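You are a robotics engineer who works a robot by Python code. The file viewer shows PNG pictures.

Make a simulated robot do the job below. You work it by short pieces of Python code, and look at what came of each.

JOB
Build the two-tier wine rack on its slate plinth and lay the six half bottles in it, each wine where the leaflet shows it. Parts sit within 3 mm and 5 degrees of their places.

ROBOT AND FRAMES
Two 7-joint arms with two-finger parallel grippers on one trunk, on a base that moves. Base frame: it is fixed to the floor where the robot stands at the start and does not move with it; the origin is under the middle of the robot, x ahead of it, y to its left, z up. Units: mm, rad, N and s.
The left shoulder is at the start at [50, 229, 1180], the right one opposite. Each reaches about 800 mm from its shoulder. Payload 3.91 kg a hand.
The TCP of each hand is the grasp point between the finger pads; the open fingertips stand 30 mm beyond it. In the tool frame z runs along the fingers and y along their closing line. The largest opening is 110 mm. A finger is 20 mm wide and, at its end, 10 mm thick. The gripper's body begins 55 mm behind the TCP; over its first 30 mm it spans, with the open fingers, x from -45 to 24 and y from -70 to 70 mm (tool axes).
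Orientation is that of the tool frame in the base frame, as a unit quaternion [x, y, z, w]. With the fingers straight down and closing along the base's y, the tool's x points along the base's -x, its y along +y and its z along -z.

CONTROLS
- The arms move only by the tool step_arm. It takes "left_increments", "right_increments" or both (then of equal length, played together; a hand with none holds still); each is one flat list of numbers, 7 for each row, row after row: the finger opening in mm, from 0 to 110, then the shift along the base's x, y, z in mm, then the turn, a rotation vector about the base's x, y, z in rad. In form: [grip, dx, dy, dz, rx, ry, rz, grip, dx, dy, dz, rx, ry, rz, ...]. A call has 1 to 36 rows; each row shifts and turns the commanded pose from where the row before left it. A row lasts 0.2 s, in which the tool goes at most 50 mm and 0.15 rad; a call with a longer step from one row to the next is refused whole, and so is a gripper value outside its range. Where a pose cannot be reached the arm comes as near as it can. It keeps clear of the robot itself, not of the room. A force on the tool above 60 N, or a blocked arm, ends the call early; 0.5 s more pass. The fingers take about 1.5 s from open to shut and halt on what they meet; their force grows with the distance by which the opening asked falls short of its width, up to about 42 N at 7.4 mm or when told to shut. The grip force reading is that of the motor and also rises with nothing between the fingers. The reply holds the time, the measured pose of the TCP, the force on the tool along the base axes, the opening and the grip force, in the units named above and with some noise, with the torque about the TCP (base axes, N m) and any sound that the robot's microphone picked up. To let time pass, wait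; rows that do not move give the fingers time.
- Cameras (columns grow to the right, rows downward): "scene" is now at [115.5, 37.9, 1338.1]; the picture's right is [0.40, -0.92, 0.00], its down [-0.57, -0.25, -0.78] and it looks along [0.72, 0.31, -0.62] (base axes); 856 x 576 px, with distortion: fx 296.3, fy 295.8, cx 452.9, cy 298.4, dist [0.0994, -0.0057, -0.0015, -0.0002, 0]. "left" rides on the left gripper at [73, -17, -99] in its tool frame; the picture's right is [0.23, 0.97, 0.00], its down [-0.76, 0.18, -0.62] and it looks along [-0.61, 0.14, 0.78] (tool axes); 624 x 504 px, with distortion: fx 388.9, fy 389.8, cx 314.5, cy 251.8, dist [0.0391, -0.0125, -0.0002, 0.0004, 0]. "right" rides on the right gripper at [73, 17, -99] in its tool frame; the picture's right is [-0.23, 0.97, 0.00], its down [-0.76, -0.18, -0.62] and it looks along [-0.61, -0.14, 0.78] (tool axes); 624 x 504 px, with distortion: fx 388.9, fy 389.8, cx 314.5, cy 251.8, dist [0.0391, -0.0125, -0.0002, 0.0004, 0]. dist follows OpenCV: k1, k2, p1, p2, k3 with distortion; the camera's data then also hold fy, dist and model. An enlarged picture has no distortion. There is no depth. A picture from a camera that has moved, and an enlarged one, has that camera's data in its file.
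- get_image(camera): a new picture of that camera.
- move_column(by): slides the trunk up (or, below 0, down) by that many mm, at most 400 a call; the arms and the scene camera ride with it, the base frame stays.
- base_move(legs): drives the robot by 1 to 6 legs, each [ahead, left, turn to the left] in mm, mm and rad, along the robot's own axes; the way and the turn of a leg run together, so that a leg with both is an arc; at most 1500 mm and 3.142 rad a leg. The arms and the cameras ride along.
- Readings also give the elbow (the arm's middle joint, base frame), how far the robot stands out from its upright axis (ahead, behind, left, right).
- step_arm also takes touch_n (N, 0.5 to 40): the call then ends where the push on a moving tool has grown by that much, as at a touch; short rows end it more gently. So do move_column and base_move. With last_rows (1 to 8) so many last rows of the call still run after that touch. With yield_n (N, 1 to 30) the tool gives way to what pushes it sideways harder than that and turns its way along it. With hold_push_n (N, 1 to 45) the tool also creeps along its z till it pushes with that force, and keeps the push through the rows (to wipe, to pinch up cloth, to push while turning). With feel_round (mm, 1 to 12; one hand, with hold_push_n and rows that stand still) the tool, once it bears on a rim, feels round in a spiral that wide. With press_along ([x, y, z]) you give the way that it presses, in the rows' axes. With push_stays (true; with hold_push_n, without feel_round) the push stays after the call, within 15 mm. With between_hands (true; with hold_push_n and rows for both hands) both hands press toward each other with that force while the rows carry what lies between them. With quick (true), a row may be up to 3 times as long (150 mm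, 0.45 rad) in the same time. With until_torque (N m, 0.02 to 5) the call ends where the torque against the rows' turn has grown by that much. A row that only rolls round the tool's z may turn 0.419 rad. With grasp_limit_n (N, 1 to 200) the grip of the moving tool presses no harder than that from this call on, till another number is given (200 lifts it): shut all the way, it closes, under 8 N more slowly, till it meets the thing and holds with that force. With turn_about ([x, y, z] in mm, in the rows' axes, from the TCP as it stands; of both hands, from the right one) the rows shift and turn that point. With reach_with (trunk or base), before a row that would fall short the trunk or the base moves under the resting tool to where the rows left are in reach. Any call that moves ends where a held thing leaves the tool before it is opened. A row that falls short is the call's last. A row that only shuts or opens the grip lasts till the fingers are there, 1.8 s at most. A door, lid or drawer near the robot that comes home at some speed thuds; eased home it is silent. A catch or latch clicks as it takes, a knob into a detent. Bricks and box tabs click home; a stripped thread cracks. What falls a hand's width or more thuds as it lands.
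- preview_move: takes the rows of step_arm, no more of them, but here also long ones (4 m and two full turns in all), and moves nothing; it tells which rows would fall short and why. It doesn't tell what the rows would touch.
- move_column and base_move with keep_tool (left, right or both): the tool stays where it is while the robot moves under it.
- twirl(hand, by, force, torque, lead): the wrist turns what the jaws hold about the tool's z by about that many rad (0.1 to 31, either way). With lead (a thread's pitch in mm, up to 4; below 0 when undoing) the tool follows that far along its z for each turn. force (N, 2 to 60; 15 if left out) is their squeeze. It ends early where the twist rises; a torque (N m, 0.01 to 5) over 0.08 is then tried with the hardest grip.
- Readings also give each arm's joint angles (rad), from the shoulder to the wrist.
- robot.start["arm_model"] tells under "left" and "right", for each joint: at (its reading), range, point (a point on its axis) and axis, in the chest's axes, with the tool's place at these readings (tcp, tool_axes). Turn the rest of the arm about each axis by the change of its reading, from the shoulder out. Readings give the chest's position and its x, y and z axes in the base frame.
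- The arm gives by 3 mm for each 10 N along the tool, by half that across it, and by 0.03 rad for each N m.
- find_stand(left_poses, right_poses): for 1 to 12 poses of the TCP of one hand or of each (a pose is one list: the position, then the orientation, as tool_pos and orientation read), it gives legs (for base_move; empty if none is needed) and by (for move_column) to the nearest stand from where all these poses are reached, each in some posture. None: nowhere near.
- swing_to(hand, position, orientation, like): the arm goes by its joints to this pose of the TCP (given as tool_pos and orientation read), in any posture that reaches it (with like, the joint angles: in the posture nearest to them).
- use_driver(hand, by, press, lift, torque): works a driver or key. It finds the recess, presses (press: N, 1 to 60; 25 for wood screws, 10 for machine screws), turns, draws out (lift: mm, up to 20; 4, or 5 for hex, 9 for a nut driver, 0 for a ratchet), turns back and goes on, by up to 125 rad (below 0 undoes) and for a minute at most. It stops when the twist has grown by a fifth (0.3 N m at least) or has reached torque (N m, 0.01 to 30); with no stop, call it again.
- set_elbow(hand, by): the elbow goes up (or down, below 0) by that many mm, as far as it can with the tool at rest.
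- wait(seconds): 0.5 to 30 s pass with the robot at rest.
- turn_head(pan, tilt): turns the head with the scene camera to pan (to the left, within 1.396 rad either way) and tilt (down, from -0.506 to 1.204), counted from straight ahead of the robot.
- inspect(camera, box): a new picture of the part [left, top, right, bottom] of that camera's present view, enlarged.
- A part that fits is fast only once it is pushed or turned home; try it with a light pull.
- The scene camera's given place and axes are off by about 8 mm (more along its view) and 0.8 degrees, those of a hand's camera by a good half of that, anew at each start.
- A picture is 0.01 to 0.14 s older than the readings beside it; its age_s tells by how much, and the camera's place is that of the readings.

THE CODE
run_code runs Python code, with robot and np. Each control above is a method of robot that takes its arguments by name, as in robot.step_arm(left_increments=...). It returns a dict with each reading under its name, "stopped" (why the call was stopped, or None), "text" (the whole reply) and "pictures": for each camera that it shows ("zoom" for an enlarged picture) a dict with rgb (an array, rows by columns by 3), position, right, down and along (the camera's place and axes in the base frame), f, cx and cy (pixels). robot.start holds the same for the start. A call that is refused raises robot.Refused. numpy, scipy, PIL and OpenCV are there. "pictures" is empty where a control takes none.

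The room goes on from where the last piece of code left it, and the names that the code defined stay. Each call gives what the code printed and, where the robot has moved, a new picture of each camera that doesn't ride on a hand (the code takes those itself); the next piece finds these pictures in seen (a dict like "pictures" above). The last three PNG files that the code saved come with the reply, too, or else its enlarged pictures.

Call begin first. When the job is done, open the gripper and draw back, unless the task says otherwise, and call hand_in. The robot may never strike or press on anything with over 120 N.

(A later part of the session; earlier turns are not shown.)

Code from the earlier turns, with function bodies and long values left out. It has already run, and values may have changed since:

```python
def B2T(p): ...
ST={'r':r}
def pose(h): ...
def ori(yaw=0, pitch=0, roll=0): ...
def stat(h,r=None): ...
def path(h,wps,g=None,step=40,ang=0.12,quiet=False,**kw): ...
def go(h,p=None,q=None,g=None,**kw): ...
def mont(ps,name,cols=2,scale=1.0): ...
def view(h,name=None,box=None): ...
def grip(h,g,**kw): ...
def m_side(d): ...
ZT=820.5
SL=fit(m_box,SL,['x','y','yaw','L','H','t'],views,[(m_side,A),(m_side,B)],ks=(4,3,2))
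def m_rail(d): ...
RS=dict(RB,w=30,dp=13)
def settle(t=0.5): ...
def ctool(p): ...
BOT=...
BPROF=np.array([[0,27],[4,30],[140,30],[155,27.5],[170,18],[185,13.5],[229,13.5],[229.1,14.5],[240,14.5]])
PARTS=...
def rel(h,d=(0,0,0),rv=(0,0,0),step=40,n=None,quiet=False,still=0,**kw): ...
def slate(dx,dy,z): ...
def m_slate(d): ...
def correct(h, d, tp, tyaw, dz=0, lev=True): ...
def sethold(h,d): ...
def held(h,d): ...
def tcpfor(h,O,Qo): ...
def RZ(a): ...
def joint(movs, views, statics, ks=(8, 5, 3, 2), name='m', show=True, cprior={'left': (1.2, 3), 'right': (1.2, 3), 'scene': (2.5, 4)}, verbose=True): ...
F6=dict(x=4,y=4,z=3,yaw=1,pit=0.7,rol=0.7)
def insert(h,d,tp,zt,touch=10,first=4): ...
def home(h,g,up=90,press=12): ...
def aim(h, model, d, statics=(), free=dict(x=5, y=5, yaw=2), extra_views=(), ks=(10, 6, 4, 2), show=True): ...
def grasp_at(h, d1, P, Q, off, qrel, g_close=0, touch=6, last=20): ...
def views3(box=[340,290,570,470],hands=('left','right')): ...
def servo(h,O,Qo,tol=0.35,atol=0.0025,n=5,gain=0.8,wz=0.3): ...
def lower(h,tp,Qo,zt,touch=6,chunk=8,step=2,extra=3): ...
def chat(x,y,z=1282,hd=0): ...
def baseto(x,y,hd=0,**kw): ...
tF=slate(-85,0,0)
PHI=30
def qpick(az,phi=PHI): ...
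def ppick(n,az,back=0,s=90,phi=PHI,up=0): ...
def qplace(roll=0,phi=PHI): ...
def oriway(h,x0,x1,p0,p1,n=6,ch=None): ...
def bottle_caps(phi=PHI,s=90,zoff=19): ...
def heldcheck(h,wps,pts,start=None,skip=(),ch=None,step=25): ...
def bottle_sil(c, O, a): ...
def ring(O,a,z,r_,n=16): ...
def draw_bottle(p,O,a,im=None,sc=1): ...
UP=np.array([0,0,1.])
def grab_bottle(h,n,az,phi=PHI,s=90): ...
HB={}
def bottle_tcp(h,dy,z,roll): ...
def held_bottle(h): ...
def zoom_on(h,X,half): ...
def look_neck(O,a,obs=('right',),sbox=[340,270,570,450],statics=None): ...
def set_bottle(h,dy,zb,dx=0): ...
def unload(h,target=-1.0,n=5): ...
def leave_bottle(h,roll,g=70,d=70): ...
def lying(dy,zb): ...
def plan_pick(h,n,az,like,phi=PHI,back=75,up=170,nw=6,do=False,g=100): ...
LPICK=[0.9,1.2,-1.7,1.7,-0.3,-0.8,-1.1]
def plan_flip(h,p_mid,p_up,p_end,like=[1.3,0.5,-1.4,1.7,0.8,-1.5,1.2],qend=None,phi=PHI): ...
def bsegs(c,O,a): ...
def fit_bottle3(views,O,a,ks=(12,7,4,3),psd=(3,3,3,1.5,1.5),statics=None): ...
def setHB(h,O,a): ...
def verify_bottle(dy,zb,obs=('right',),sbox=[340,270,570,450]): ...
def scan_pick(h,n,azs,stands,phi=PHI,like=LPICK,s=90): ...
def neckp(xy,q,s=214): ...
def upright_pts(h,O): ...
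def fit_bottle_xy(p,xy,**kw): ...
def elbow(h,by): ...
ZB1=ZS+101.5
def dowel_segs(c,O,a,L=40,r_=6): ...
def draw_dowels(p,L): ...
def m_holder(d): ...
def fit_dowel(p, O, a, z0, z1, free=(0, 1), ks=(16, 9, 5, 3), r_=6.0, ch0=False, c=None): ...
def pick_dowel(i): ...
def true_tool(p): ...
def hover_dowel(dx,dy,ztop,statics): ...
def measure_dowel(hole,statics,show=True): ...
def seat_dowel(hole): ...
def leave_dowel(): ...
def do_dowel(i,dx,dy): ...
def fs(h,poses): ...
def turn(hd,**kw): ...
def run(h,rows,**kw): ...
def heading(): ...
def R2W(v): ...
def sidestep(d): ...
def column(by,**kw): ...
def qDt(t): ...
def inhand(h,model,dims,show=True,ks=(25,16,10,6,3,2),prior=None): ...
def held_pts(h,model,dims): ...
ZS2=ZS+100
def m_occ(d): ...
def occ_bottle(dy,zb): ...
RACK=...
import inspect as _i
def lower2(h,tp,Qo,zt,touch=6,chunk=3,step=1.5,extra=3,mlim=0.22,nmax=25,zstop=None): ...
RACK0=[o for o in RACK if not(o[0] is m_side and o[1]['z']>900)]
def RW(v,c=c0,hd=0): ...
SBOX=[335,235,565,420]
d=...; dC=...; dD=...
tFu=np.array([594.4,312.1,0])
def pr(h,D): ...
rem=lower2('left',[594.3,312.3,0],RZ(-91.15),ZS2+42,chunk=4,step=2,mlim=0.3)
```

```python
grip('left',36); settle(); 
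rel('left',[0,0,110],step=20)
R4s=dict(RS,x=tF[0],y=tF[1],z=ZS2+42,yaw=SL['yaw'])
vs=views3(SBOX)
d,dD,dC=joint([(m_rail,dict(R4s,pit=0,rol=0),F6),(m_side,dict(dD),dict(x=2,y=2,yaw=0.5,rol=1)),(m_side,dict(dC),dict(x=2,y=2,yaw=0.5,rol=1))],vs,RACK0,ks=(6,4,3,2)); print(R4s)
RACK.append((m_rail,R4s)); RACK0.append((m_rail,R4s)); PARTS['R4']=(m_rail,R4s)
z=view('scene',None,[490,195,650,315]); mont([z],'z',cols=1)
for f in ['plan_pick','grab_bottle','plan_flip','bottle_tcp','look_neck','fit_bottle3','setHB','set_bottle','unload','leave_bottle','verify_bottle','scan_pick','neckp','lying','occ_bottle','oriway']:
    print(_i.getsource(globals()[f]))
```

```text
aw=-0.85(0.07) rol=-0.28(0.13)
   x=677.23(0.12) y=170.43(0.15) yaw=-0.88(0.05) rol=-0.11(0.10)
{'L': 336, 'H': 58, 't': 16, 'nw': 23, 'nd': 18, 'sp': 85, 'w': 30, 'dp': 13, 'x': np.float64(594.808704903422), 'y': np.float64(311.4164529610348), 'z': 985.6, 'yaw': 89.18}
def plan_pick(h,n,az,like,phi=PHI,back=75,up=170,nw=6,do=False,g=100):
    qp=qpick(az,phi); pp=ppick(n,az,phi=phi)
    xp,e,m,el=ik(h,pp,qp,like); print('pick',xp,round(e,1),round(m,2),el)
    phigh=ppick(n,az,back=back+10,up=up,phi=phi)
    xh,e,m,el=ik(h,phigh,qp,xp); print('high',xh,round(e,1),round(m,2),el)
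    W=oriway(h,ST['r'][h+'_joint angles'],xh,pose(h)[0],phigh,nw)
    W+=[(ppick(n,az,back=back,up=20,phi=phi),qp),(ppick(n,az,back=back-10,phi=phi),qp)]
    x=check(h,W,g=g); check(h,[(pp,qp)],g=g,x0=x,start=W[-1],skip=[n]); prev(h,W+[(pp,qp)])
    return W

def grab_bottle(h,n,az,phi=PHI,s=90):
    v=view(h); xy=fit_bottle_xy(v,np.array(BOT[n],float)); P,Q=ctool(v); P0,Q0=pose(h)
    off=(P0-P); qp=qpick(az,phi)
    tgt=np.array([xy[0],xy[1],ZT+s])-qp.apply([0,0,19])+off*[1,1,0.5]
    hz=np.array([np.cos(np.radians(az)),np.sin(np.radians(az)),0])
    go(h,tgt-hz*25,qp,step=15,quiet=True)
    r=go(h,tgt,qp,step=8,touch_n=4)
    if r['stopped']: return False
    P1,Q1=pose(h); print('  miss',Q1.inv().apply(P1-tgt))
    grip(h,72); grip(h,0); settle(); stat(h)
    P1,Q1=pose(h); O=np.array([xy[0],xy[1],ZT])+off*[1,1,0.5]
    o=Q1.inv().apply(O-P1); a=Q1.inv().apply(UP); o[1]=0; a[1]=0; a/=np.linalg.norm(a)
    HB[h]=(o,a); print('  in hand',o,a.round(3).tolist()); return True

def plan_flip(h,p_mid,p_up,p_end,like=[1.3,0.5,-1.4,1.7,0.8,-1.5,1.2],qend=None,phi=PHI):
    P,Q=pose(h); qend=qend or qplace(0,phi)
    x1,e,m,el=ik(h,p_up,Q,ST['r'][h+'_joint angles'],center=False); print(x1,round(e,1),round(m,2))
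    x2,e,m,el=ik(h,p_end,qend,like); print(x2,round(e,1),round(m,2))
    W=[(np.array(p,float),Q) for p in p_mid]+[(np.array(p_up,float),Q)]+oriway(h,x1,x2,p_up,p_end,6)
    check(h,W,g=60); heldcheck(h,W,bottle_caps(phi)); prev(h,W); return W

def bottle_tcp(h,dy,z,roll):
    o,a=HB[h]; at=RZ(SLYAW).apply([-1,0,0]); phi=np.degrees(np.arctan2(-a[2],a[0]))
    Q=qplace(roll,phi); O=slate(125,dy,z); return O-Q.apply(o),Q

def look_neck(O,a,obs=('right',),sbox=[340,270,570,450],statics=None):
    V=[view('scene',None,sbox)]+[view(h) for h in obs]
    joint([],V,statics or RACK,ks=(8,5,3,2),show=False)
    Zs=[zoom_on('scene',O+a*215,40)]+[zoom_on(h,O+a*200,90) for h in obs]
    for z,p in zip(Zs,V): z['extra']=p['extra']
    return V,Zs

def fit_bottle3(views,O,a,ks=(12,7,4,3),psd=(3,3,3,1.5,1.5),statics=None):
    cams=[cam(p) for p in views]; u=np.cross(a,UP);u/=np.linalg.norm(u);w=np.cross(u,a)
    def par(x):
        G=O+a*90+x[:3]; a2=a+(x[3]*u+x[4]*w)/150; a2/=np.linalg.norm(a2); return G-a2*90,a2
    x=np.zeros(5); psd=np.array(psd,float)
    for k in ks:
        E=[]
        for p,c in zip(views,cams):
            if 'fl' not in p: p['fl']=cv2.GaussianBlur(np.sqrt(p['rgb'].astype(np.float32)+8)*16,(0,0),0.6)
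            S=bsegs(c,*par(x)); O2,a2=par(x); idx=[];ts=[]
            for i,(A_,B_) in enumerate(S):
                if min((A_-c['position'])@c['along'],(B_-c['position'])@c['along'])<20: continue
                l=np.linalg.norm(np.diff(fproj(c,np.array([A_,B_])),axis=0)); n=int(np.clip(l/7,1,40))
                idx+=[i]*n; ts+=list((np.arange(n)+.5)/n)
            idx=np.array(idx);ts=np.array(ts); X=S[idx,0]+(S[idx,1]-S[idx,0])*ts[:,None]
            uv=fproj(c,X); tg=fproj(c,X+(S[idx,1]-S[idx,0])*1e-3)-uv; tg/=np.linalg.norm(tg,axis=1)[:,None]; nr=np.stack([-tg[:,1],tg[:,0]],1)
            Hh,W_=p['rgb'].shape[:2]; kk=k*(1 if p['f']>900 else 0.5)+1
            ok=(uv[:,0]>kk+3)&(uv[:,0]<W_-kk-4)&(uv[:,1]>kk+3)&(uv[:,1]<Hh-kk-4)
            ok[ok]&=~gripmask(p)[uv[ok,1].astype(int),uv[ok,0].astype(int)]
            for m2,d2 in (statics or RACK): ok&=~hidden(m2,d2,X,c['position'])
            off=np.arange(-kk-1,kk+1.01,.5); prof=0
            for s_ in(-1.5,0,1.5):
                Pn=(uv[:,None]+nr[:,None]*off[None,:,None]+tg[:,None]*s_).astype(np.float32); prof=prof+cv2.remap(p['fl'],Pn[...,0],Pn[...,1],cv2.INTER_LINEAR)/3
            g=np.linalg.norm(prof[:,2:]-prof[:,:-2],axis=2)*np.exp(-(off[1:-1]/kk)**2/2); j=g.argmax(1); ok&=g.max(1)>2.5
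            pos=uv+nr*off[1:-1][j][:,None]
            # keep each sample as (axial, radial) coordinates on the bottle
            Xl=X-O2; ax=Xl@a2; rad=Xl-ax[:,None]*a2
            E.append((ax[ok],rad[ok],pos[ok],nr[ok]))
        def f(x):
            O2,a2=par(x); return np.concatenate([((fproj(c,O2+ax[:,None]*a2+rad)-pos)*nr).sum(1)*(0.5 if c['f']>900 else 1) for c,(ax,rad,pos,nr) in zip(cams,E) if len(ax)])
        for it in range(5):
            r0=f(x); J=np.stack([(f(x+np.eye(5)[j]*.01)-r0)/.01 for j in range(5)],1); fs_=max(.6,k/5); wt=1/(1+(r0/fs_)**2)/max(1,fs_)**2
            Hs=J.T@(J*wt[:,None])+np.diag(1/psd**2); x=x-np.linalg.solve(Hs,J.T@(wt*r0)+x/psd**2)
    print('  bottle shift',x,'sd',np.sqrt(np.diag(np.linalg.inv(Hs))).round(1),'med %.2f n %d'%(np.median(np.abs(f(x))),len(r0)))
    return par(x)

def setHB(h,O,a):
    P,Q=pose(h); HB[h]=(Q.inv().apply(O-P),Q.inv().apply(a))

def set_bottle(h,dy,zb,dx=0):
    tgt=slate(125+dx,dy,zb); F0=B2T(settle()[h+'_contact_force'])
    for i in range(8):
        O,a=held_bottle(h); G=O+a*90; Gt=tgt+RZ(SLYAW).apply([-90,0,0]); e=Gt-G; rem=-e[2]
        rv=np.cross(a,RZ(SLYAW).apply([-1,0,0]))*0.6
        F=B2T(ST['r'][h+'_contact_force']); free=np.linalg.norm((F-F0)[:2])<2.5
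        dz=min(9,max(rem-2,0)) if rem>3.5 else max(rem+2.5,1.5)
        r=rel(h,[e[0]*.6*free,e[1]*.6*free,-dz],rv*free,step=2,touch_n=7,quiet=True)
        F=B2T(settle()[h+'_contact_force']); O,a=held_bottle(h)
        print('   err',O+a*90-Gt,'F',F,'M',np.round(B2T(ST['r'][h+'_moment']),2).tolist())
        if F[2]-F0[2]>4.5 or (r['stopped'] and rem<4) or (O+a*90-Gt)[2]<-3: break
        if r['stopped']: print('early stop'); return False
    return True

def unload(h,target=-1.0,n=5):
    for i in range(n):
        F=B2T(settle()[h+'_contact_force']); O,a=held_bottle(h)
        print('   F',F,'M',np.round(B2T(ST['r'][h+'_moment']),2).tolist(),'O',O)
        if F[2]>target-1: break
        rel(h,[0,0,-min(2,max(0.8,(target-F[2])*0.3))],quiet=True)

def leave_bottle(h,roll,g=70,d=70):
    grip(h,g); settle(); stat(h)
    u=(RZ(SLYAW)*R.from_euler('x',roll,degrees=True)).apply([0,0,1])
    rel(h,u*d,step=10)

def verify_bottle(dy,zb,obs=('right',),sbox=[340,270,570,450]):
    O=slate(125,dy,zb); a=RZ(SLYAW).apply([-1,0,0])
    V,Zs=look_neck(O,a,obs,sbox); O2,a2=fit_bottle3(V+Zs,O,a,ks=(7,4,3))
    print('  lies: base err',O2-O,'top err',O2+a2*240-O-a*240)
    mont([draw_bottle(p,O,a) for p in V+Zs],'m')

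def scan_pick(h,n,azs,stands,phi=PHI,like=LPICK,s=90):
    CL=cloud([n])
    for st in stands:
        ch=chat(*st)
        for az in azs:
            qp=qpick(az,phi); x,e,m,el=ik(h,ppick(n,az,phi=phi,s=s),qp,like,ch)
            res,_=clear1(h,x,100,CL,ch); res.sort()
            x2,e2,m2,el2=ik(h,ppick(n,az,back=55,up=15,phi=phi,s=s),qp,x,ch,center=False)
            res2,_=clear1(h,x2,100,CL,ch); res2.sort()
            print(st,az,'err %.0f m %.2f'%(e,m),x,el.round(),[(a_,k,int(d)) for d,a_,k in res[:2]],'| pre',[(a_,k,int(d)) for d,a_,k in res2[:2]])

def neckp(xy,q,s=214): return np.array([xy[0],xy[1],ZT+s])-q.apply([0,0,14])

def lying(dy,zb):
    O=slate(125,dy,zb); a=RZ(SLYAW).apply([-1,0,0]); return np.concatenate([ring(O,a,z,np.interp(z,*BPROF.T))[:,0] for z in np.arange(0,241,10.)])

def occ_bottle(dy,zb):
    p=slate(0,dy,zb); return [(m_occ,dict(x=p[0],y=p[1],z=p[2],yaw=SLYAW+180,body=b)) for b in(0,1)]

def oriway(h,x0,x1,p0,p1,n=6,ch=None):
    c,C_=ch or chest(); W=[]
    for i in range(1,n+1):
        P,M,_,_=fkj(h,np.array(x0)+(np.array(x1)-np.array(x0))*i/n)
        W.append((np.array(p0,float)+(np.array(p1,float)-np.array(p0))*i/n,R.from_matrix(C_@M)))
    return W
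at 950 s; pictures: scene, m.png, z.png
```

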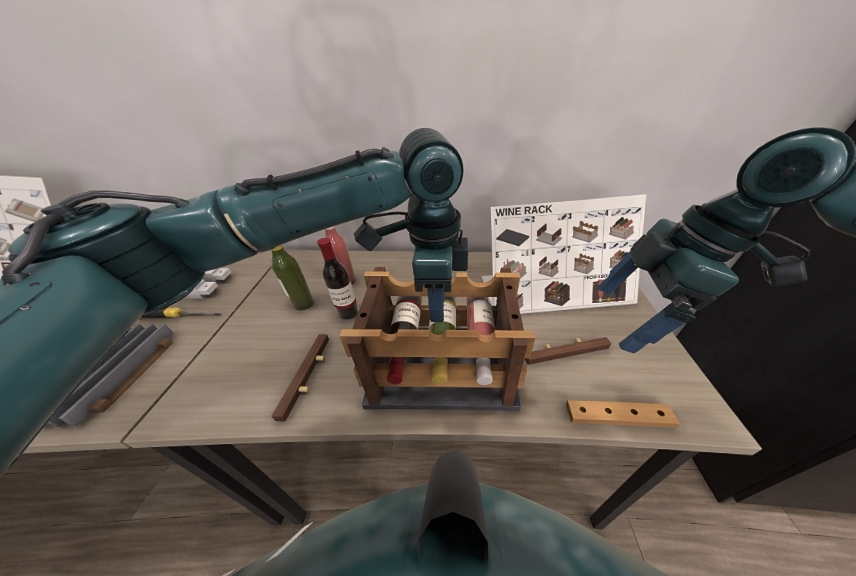

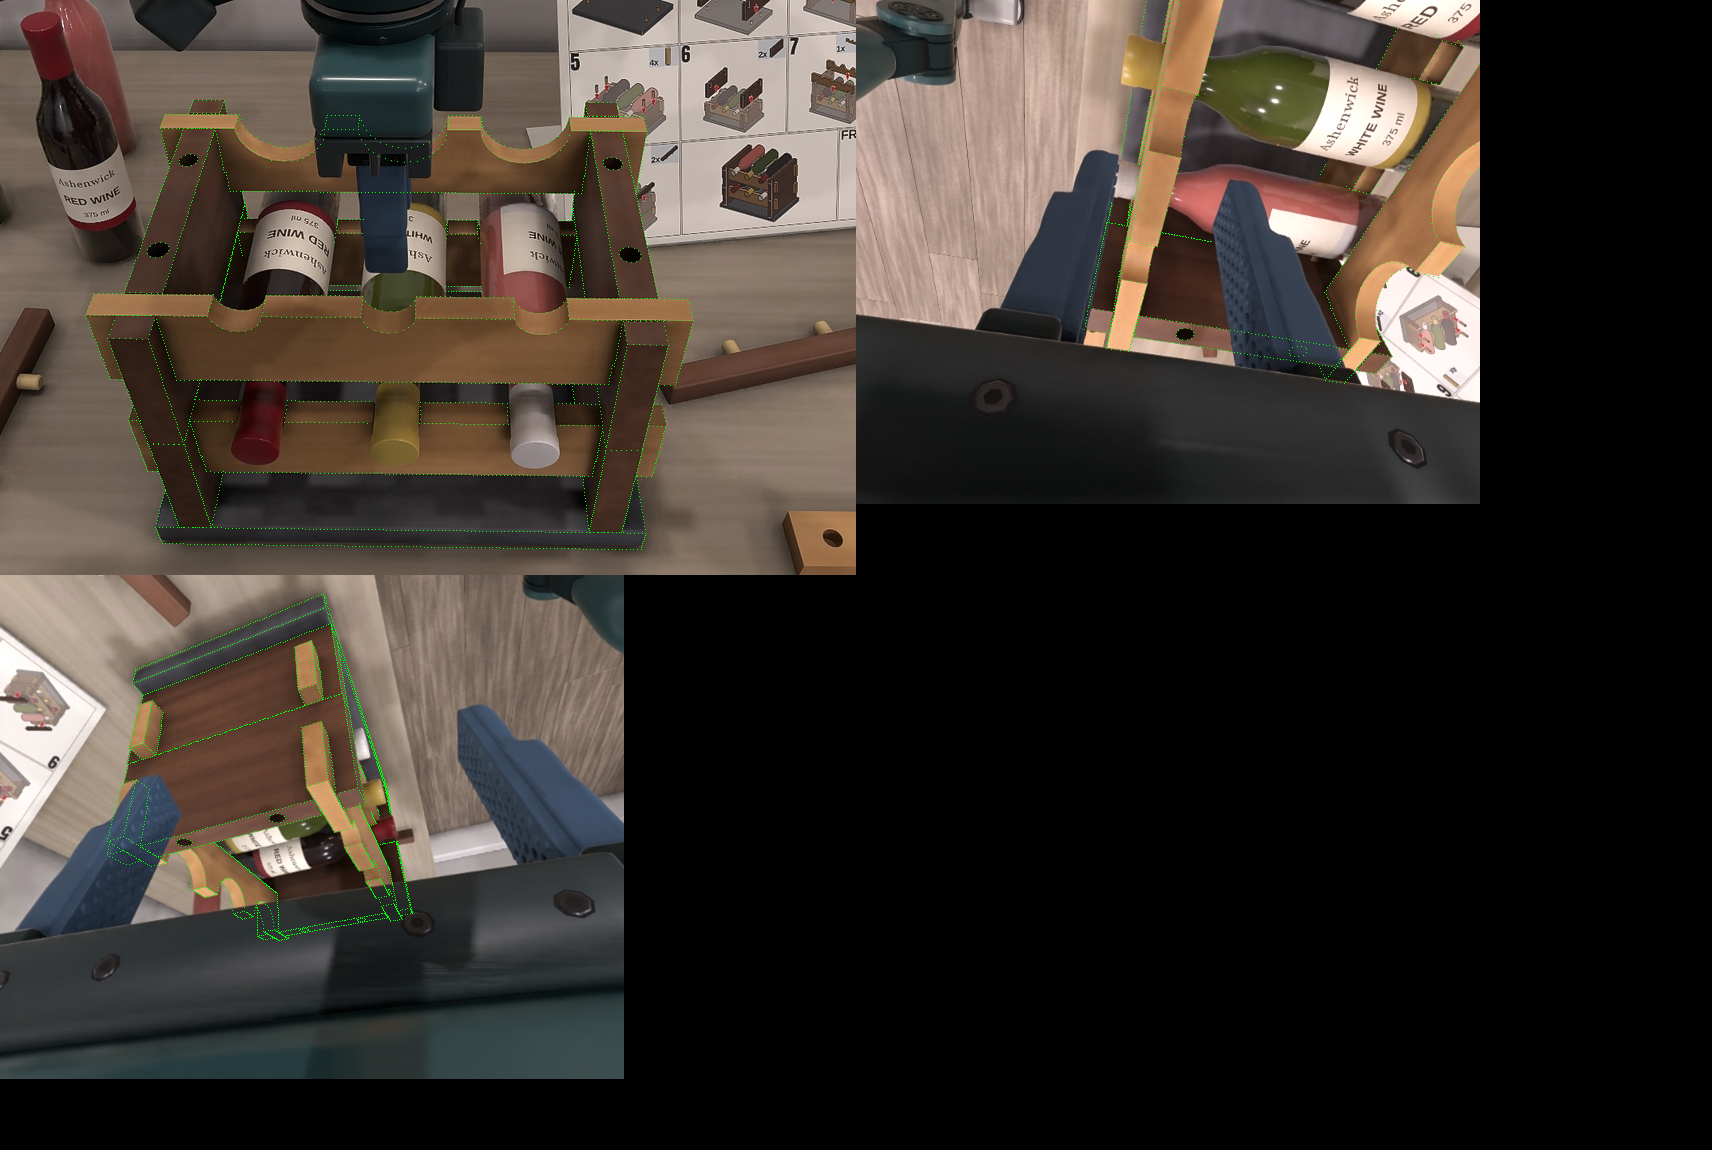

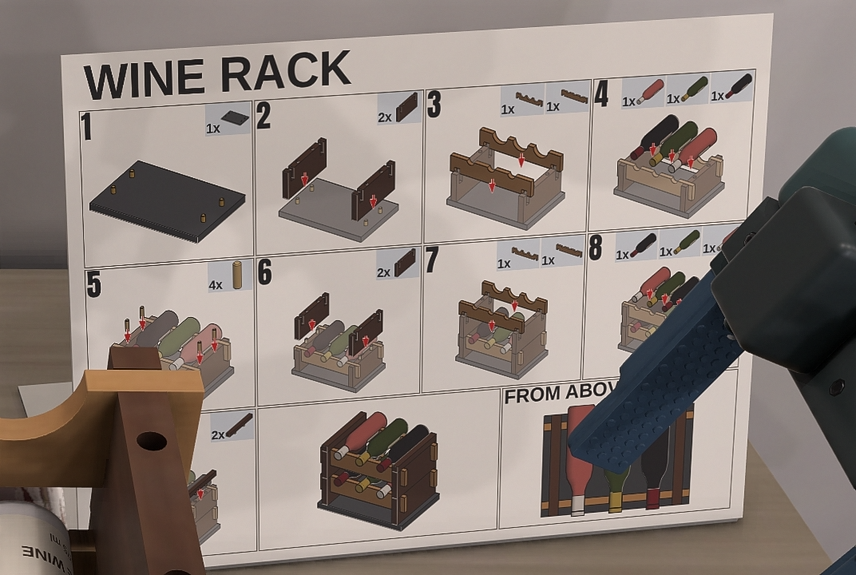

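```python
print(d); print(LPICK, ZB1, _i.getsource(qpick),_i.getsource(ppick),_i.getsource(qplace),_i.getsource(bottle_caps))
ZB2=ZB1+100
print('red2'); scan_pick('left','red2',[-40,-25,-10,5],[(178,400,1280),(178,500,1280),(240,500,1280)])
sv=BOT.pop('red2')
print('rose2'); scan_pick('left','rose2',[-5,5,15,25],[(300,300,1280),(300,400,1280),(300,500,1280)])
BOT['red2']=sv
```

```text
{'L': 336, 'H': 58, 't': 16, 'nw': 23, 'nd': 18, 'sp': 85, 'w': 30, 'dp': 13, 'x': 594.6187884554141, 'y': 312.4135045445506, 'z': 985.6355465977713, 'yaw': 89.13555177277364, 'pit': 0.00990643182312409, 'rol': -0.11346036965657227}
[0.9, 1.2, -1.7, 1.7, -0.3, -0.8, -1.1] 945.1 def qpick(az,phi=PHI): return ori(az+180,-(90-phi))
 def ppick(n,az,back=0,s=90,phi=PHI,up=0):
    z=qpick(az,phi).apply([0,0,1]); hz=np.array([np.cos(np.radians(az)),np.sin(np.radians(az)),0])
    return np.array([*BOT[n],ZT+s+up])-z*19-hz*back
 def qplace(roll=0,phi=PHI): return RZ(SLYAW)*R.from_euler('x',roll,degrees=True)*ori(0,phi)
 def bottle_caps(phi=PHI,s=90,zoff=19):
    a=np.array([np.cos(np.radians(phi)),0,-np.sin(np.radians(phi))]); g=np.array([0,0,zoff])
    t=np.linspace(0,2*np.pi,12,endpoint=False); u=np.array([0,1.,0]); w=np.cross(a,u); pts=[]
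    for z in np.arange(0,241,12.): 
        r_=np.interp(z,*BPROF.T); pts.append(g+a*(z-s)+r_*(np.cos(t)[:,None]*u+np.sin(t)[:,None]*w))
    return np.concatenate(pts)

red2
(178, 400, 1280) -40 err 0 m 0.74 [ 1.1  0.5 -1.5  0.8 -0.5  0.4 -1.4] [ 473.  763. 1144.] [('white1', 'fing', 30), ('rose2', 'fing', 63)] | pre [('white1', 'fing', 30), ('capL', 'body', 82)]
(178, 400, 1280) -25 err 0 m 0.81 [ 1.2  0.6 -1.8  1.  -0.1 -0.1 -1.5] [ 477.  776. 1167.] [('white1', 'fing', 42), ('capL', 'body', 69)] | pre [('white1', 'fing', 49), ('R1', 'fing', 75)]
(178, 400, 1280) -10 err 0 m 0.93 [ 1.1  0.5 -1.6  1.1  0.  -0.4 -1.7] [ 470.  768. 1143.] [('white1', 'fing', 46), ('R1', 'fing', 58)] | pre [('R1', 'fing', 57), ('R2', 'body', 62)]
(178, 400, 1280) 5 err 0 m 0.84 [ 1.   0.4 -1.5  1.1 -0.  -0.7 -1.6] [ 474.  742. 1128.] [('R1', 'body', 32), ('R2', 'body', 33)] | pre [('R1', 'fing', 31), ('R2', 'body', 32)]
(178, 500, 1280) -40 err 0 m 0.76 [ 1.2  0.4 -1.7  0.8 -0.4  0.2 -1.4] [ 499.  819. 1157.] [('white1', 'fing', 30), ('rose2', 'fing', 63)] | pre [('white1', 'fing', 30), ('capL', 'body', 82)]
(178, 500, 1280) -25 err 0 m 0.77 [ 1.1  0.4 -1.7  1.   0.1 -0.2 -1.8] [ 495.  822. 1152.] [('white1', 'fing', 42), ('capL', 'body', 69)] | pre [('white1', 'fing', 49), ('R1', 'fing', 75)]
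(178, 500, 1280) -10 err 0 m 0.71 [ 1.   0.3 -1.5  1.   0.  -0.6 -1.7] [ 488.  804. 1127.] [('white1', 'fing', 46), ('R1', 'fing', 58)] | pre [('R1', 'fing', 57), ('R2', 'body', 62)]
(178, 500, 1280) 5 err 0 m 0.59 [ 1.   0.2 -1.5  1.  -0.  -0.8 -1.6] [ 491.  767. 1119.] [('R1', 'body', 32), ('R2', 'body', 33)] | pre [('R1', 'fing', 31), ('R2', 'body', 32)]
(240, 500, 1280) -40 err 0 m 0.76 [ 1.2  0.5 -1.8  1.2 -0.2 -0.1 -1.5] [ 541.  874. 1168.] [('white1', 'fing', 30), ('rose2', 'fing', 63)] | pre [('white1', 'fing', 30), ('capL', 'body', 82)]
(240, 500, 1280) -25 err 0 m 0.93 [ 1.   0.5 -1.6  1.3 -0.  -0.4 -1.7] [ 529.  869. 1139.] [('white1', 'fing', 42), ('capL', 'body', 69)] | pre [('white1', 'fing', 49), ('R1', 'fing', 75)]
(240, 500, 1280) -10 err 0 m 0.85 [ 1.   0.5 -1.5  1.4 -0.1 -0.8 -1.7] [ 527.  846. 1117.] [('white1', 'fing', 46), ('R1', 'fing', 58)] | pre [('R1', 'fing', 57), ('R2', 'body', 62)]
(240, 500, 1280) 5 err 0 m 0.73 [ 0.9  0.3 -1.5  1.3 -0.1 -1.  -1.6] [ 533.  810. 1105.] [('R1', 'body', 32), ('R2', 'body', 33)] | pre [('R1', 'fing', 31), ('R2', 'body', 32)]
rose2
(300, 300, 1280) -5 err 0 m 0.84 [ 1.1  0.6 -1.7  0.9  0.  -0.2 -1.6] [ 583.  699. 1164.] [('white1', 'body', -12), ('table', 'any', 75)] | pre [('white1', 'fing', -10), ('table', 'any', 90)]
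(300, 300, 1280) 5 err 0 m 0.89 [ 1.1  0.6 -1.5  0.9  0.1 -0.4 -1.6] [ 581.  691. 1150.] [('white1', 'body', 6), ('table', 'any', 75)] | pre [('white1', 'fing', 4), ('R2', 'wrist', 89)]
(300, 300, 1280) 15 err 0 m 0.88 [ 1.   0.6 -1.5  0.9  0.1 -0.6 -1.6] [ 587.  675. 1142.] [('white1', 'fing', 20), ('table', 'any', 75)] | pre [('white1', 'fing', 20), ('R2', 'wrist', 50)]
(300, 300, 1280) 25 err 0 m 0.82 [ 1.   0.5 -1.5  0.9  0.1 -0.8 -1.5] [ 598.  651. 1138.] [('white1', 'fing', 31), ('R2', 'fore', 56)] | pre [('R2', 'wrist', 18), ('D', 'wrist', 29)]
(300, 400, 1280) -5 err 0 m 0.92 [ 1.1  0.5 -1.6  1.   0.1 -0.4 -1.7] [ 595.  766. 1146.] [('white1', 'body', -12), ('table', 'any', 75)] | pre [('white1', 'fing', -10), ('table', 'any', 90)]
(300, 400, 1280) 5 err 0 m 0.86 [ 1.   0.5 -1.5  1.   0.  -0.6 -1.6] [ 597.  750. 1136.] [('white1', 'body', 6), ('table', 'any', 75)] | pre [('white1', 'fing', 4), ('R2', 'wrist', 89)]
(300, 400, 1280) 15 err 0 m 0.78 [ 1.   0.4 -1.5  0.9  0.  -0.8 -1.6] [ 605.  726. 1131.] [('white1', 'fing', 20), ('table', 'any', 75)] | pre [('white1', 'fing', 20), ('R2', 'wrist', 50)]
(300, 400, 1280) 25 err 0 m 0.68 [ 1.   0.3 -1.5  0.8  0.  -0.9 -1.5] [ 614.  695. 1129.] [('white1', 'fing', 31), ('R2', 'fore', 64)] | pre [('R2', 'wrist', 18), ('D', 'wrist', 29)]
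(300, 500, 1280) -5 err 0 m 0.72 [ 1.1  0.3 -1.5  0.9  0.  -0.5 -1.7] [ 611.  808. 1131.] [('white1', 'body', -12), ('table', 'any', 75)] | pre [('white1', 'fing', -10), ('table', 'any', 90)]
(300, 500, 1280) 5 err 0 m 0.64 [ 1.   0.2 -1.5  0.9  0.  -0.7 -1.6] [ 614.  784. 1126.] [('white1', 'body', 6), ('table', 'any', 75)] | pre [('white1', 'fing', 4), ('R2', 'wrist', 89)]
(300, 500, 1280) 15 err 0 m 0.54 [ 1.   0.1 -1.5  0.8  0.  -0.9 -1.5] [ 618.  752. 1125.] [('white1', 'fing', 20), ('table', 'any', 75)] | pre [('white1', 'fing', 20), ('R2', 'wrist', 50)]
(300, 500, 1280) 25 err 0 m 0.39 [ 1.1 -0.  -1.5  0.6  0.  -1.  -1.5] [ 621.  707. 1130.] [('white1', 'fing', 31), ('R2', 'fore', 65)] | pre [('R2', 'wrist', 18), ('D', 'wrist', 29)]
at 950 s; pictures: none, as the robot has not moved
```

```python
path('left',[([590,420,1165],ori(-70,5)),([560,540,1180],ori(-20,10))],g=100)
path('right',[([540,-10,1175],ori(60,20))])
baseto(240,480,0)
W=plan_pick('left','red2',-18,LPICK,up=200)
```

```text
left p [ 561.   540.9 1180.8] z [0.158, -0.055, -0.986] y [0.335, 0.942, 0.001] F [-0.1  0.6  0.2] M [-0.02, -0.02, 0.0] open 100.2 gf 0.0 stop None
right p [ 538.6   -9.8 1175.6] z [0.176, 0.297, -0.939] y [-0.865, 0.502, -0.003] F [-0.1 -0.1  0. ] M [-0.01, 0.01, -0.01] open 109.8 gf 0.1 stop None
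base [ 240.   475.1 1271.8] hd -0.0 dt 2.8 None ['stops so far: 1']
pick [ 1.   0.6 -1.6  1.4 -0.  -0.6 -1.7] 0.0 0.97 [ 520.7  854.8 1128.4]
high [ 1.3  0.9 -1.5  2.1  0.5 -0.9 -1.9] 0.0 0.42 [ 487.7  939.8 1228.7]
-> [ 679.3  716.2 1170.8] err 0.0 margin 0.27 j [1.5, 1.05, -1.2, 2.09, 1.43, -1.66, 0.24] elb [ 461.  963. 1266.] [('white1', 'fing', 189), ('R4', 'fing', 211), ('red2', 'fing', 220), ('D', 'fing', 221)]
-> [ 699.6  697.2 1160.6] err 0.0 margin 0.37 j [1.48, 1.02, -1.26, 2.14, 1.25, -1.55, -0.16] elb [ 469.  958. 1262.] [('white1', 'fing', 167), ('red2', 'fing', 177), ('R4', 'fing', 204), ('D', 'fing', 215)]
-> [ 719.8  678.2 1150.4] err 0.0 margin 0.34 j [1.47, 0.99, -1.34, 2.17, 1.05, -1.43, -0.57] elb [ 476.  953. 1258.] [('red2', 'fing', 142), ('white1', 'fing', 159), ('R4', 'body', 200), ('R2', 'fing', 213)]
-> [ 740.   659.3 1140.3] err 0.0 margin 0.33 j [1.47, 0.97, -1.45, 2.18, 0.85, -1.28, -0.99] elb [ 481.  948. 1256.] [('red2', 'fing', 119), ('white1', 'fing', 160), ('R2', 'fing', 172), ('D', 'fing', 185)]
-> [ 760.3  640.3 1130.2] err 0.0 margin 0.34 j [1.49, 0.95, -1.57, 2.15, 0.65, -1.1, -1.42] elb [ 486.  944. 1255.] [('red2', 'fing', 101), ('white1', 'fing', 125), ('R2', 'fing', 130), ('D', 'fing', 143)]
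-> [ 780.5  621.4 1120. ] err 0.0 margin 0.37 j [1.52, 0.92, -1.7, 2.09, 0.45, -0.9, -1.83] elb [ 493.  939. 1258.] [('red2', 'fing', 87), ('R2', 'fing', 96), ('white1', 'fing', 103), ('D', 'fing', 110)]
-> [790.  618.3 940. ] err 0.0 margin 0.44 j [1.09, 0.77, -1.73, 1.76, -0.12, -0.72, -1.55] elb [ 497.  906. 1160.] [('red2', 'fing', 48), ('white1', 'fing', 69), ('R1', 'fing', 69), ('R2', 'fing', 70)]
-> [799.5 615.2 920. ] err 0.0 margin 0.84 j [1.05, 0.73, -1.72, 1.67, -0.16, -0.69, -1.52] elb [ 501.  895. 1148.] [('red2', 'fing', 41), ('white1', 'fing', 64), ('capL', 'body', 67), ('R1', 'fing', 67)]
-> [861.4 595.1 920. ] err 0.0 margin 0.84 j [1.12, 0.56, -1.73, 1.41, -0.05, -0.57, -1.55] elb [ 534.  853. 1150.] [('white1', 'fing', 44), ('R1', 'fing', 67), ('capL', 'body', 67), ('R2', 'body', 69)]
every row is in reach
at 957 s; pictures: scene
```

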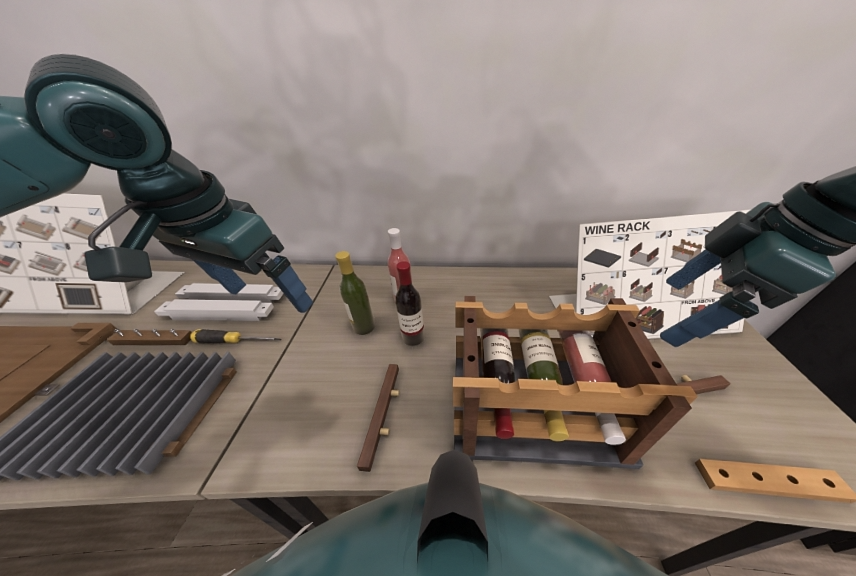

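```python
path('left',W,g=100,step=30)
print(ST['r']['left_joint angles'],B2T(ST['r']['left_elbow']))
v=view('left'); xy=fit_bottle_xy(v,np.array(BOT['red2'],float)); print(xy)
mont([draw_bottle(v,np.array([xy[0],xy[1],ZT]),UP)],'m',cols=1)
```

```text
left p [798.8 615.5 921.7] z [0.823, -0.266, -0.501] y [-0.308, -0.951, -0.001] F [0.  0.1 0.3] M [0.0, 0.01, 0.04] open 100.2 gf 0.0 stop None
[1.052, 0.724, -1.719, 1.677, -0.152, -0.695, -1.525] [ 501.1  896.2 1148.6]
  bottle [880.5 586.1] n 48 med 0.52
[878.9 586.9]
at 965 s; pictures: scene, m.png
```

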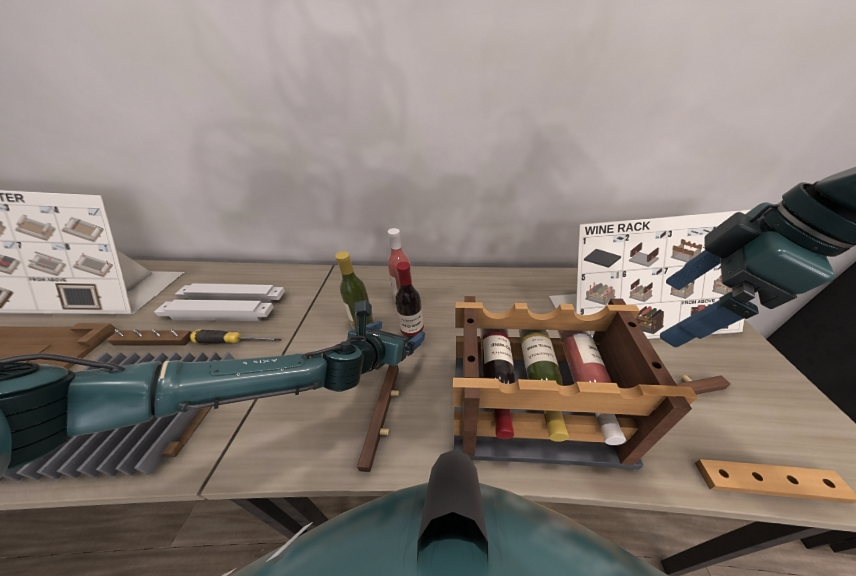

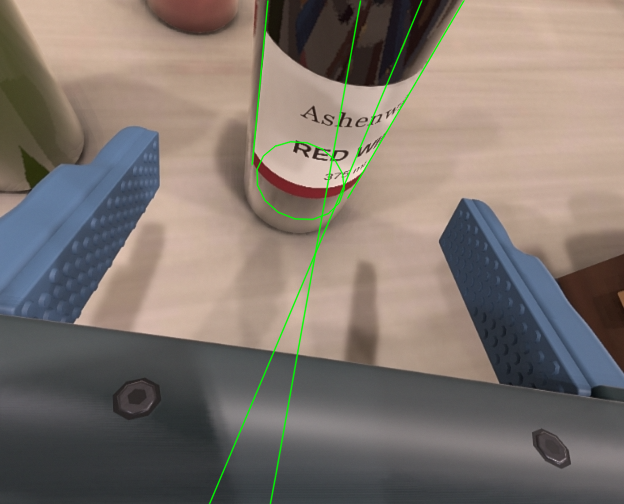

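```python
print(BPROF.tolist())
z=zoom_on('scene',np.array([879,587,ZT+130]),60)
mont([draw_bottle(z,np.array([xy[0],xy[1],ZT]),UP)],'m',cols=1)
```

```text
[[0.0, 27.0], [4.0, 30.0], [140.0, 30.0], [155.0, 27.5], [170.0, 18.0], [185.0, 13.5], [229.0, 13.5], [229.1, 14.5], [240.0, 14.5]]
at 965 s; pictures: m.png
```

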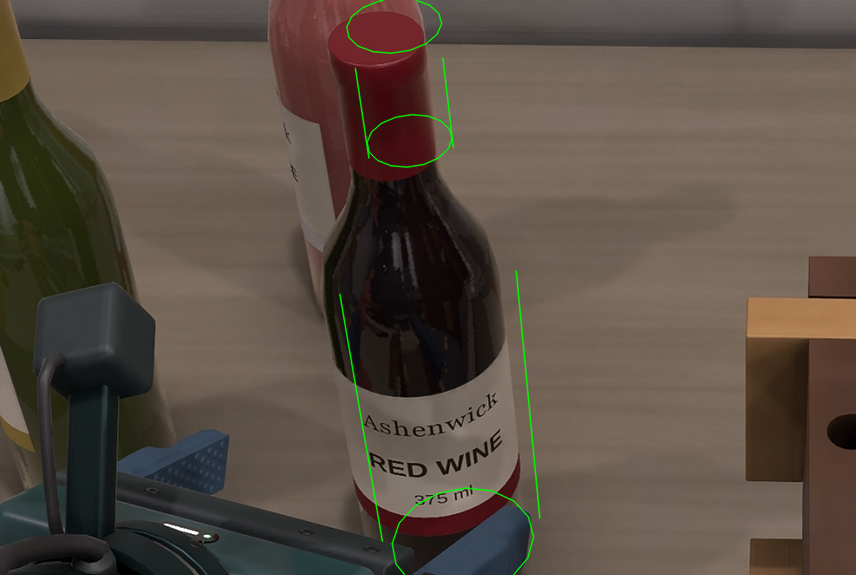

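```python
V=[view('scene',None,[430,270,700,480])]
joint([],V,RACK,ks=(8,5,3,2),show=False)
z=view('scene',None,[325,220,435,350]); z['extra']=V[0]['extra']
out={}
for n in BOT:
    O,a=fit_bottle3([z],np.array([*BOT[n],ZT]),UP+np.array([1e-4,0,0]),ks=(25,15,9,5,3),psd=(8,8,0.3,0.2,0.2),statics=RACK); out[n]=O; print(n,O,BOT[n])
im=None
for n in out: im=draw_bottle(z,out[n],UP,im=im)
mont([im,draw_bottle(v,out['red2'],UP)],'m')
```

```text
cams [[0.7, -2.6, 0.3, 2.8, 1.1, 1.9]] med 0.33 n 1348
  bottle shift [-3.5 -0.8 -0.   0.1 -0. ] sd [0.6 0.3 0.3 0.2 0.2] med 0.26 n 84
white1 [909.2 731.9 820.5] [912.8, 732.6]
  bottle shift [-1.6  0.4 -0.   0.1 -0. ] sd [0.7 0.3 0.3 0.2 0.2] med 0.47 n 85
rose2 [1018.4  635.4  820.5] [1020, 635]
  bottle shift [-5.3  1.2 -0.   0.1 -0. ] sd [0.6 0.2 0.3 0.2 0.2] med 0.47 n 83
red2 [871.7 591.2 820.5] [877, 590]
at 965 s; pictures: m.png
```

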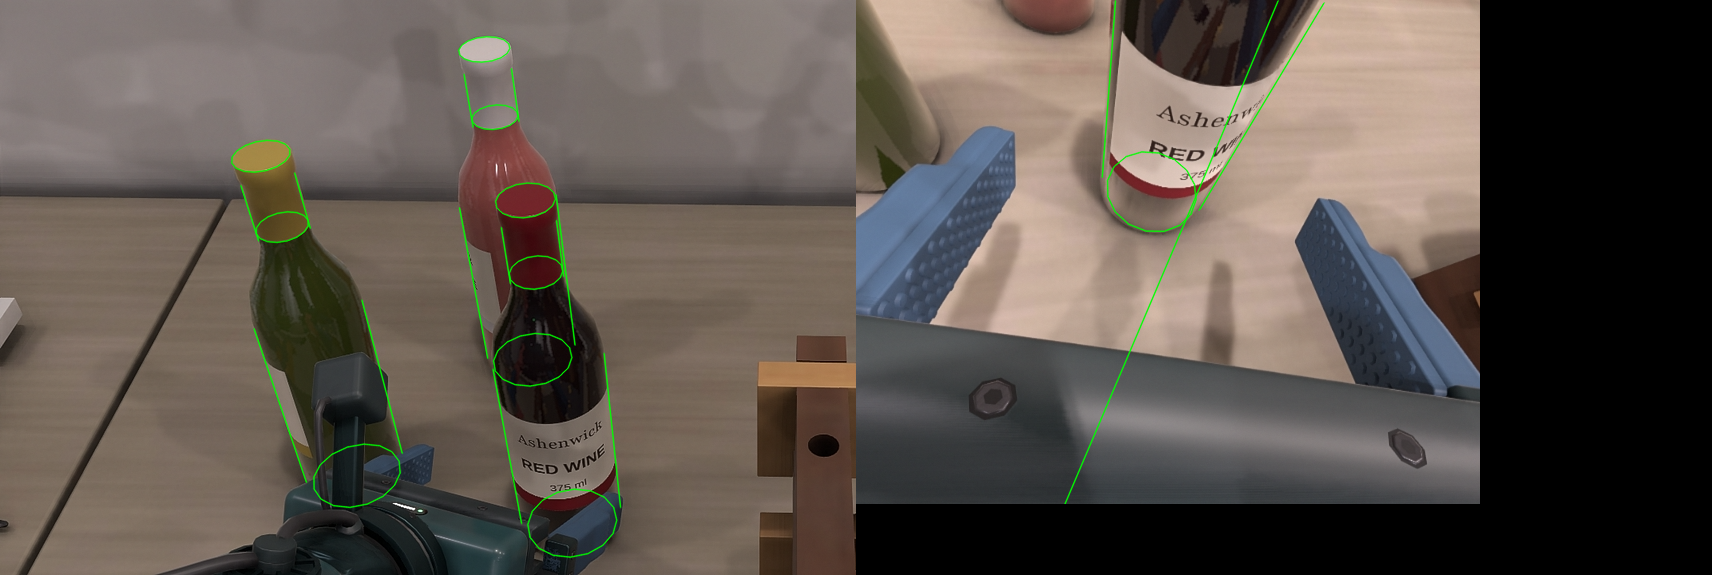

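```python
for n in out: BOT[n]=[float(out[n][0]),float(out[n][1])]
def grab_bottle2(h,xy,az,phi=PHI,s=90):
    v=view(h); P,Q=ctool(v); P0,Q0=pose(h)
    off=(P0-P); qp=qpick(az,phi)
    tgt=np.array([xy[0],xy[1],ZT+s])-qp.apply([0,0,19])+off*[1,1,0.5]
    hz=np.array([np.cos(np.radians(az)),np.sin(np.radians(az)),0])
    go(h,tgt-hz*25,qp,step=15,quiet=True)
    r=go(h,tgt,qp,step=8,touch_n=4)
    if r['stopped']: return False
    P1,Q1=pose(h); print('  miss',Q1.inv().apply(P1-tgt))
    grip(h,72); grip(h,0); settle(); stat(h)
    P1,Q1=pose(h); O=np.array([xy[0],xy[1],ZT])+off*[1,1,0.5]
    o=Q1.inv().apply(O-P1); a=Q1.inv().apply(UP); o[1]=0; a[1]=0; a/=np.linalg.norm(a)
    HB[h]=(o,a); print('  in hand',o,a.round(3).tolist()); return True
ok=grab_bottle2('left',[872,590.3],-18)
if ok:
    rel('left',[0,0,20],step=7); del BOT['red2']
    W=plan_flip('left',[[800,620,960]],[740,650,1130],[660,600,1200])
```

```text
left p [855.6 594.8 919.6] z [0.823, -0.266, -0.501] y [-0.308, -0.951, -0.001] F [ 0.2 -0.5 -0.5] M [-0.01, 0.0, 0.01] open 100.2 gf 0.0 stop None
  miss [-0.6  0.1  0.5]
left p [857.4 597.2 921.2] z [0.827, -0.266, -0.495] y [-0.305, -0.952, 0.001] F [2.  2.6 3.3] M [0.02, -0.01, 0.04] open 59.5 gf 42.0 stop None
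  in hand [-79.6   0.   63.1] [0.869, 0.0, -0.495]
left p [854.5 595.5 939.3] z [0.822, -0.269, -0.502] y [-0.308, -0.951, 0.004] F [-0.9  0.2 -6.5] M [0.02, 0.1, 0.01] open 59.5 gf 41.6 stop None
[ 1.6  1.1 -1.7  2.3  0.5 -0.9 -1.8] 0.0 0.26
[ 2.1  0.7 -1.7  2.2  1.4 -1.4  1.5] 0.0 0.3
-> [800. 620. 960.] err 0.0 margin 0.74 j [1.15, 0.78, -1.74, 1.77, -0.03, -0.72, -1.59] elb [ 503.  909. 1172.] [('white1', 'fing', 64), ('R2', 'body', 71), ('R1', 'body', 78), ('D', 'body', 88)]
-> [ 740.  650. 1130.] err 0.0 margin 0.26 j [1.54, 1.08, -1.71, 2.26, 0.46, -0.91, -1.84] elb [ 454.  969. 1264.] [('white1', 'fing', 79), ('R2', 'body', 92), ('R1', 'fing', 101), ('D', 'body', 107)]
-> [ 726.7  641.7 1141.7] err 0.0 margin 0.22 j [1.49, 1.05, -1.57, 2.29, 0.61, -1.05, -1.34] elb [ 461.  965. 1257.] [('white1', 'fing', 140), ('R2', 'fing', 142), ('R4', 'body', 152), ('D', 'fing', 157)]
-> [ 713.3  633.3 1153.3] err 0.0 margin 0.20 j [1.45, 1.0, -1.43, 2.31, 0.75, -1.21, -0.83] elb [ 472.  956. 1252.] [('R2', 'fing', 153), ('white1', 'fing', 165), ('D', 'fing', 165), ('R4', 'body', 178)]
-> [ 700.  625. 1165.] err 0.0 margin 0.20 j [1.42, 0.93, -1.31, 2.31, 0.88, -1.38, -0.3] elb [ 488.  944. 1247.] [('R4', 'body', 160), ('D', 'fing', 166), ('R2', 'fing', 167), ('white1', 'fing', 199)]
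-> [ 686.7  616.7 1176.7] err 0.0 margin 0.20 j [1.41, 0.85, -1.2, 2.29, 0.99, -1.56, 0.24] elb [ 507.  926. 1243.] [('D', 'fing', 154), ('R4', 'fing', 156), ('R2', 'fing', 162), ('white1', 'fing', 208)]
-> [ 673.3  608.3 1188.3] err 0.0 margin 0.22 j [1.41, 0.74, -1.11, 2.26, 1.09, -1.74, 0.79] elb [ 528.  903. 1241.] [('D', 'fing', 153), ('R4', 'fing', 154), ('R2', 'fing', 163), ('white1', 'fing', 218)]
-> [ 660.  600. 1200.] err 0.0 margin 0.08 j [1.41, 0.63, -1.05, 2.21, 1.16, -1.93, 1.35] elb [ 549.  874. 1239.] [('R4', 'fing', 155), ('D', 'fing', 155), ('R2', 'fing', 167), ('dowels', 'fing', 222)]
   held -> [800. 620. 960.] [('table', 26), ('capL', 26), ('white1', 85), ('slate', 107)]
   held -> [ 740.  650. 1130.] [('capL', 41), ('table', 61), ('white1', 92), ('R1', 115)]
   held -> [ 726.7  641.7 1141.7] [('R2', 100), ('D', 112), ('white1', 139), ('R4', 147)]
   held -> [ 713.3  633.3 1153.3] [('R2', 89), ('D', 102), ('R4', 128), ('dowels', 154)]
   held -> [ 700.  625. 1165.] [('R2', 91), ('D', 100), ('R4', 128), ('dowels', 155)]
   held -> [ 686.7  616.7 1176.7] [('R2', 95), ('D', 102), ('R4', 144), ('dowels', 168)]
   held -> [ 673.3  608.3 1188.3] [('R2', 114), ('D', 122), ('R4', 167), ('torso', 190)]
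   held -> [ 660.  600. 1200.] [('torso', 130), ('R2', 138), ('D', 148), ('R4', 156)]
every row is in reach
at 971 s; pictures: scene
```

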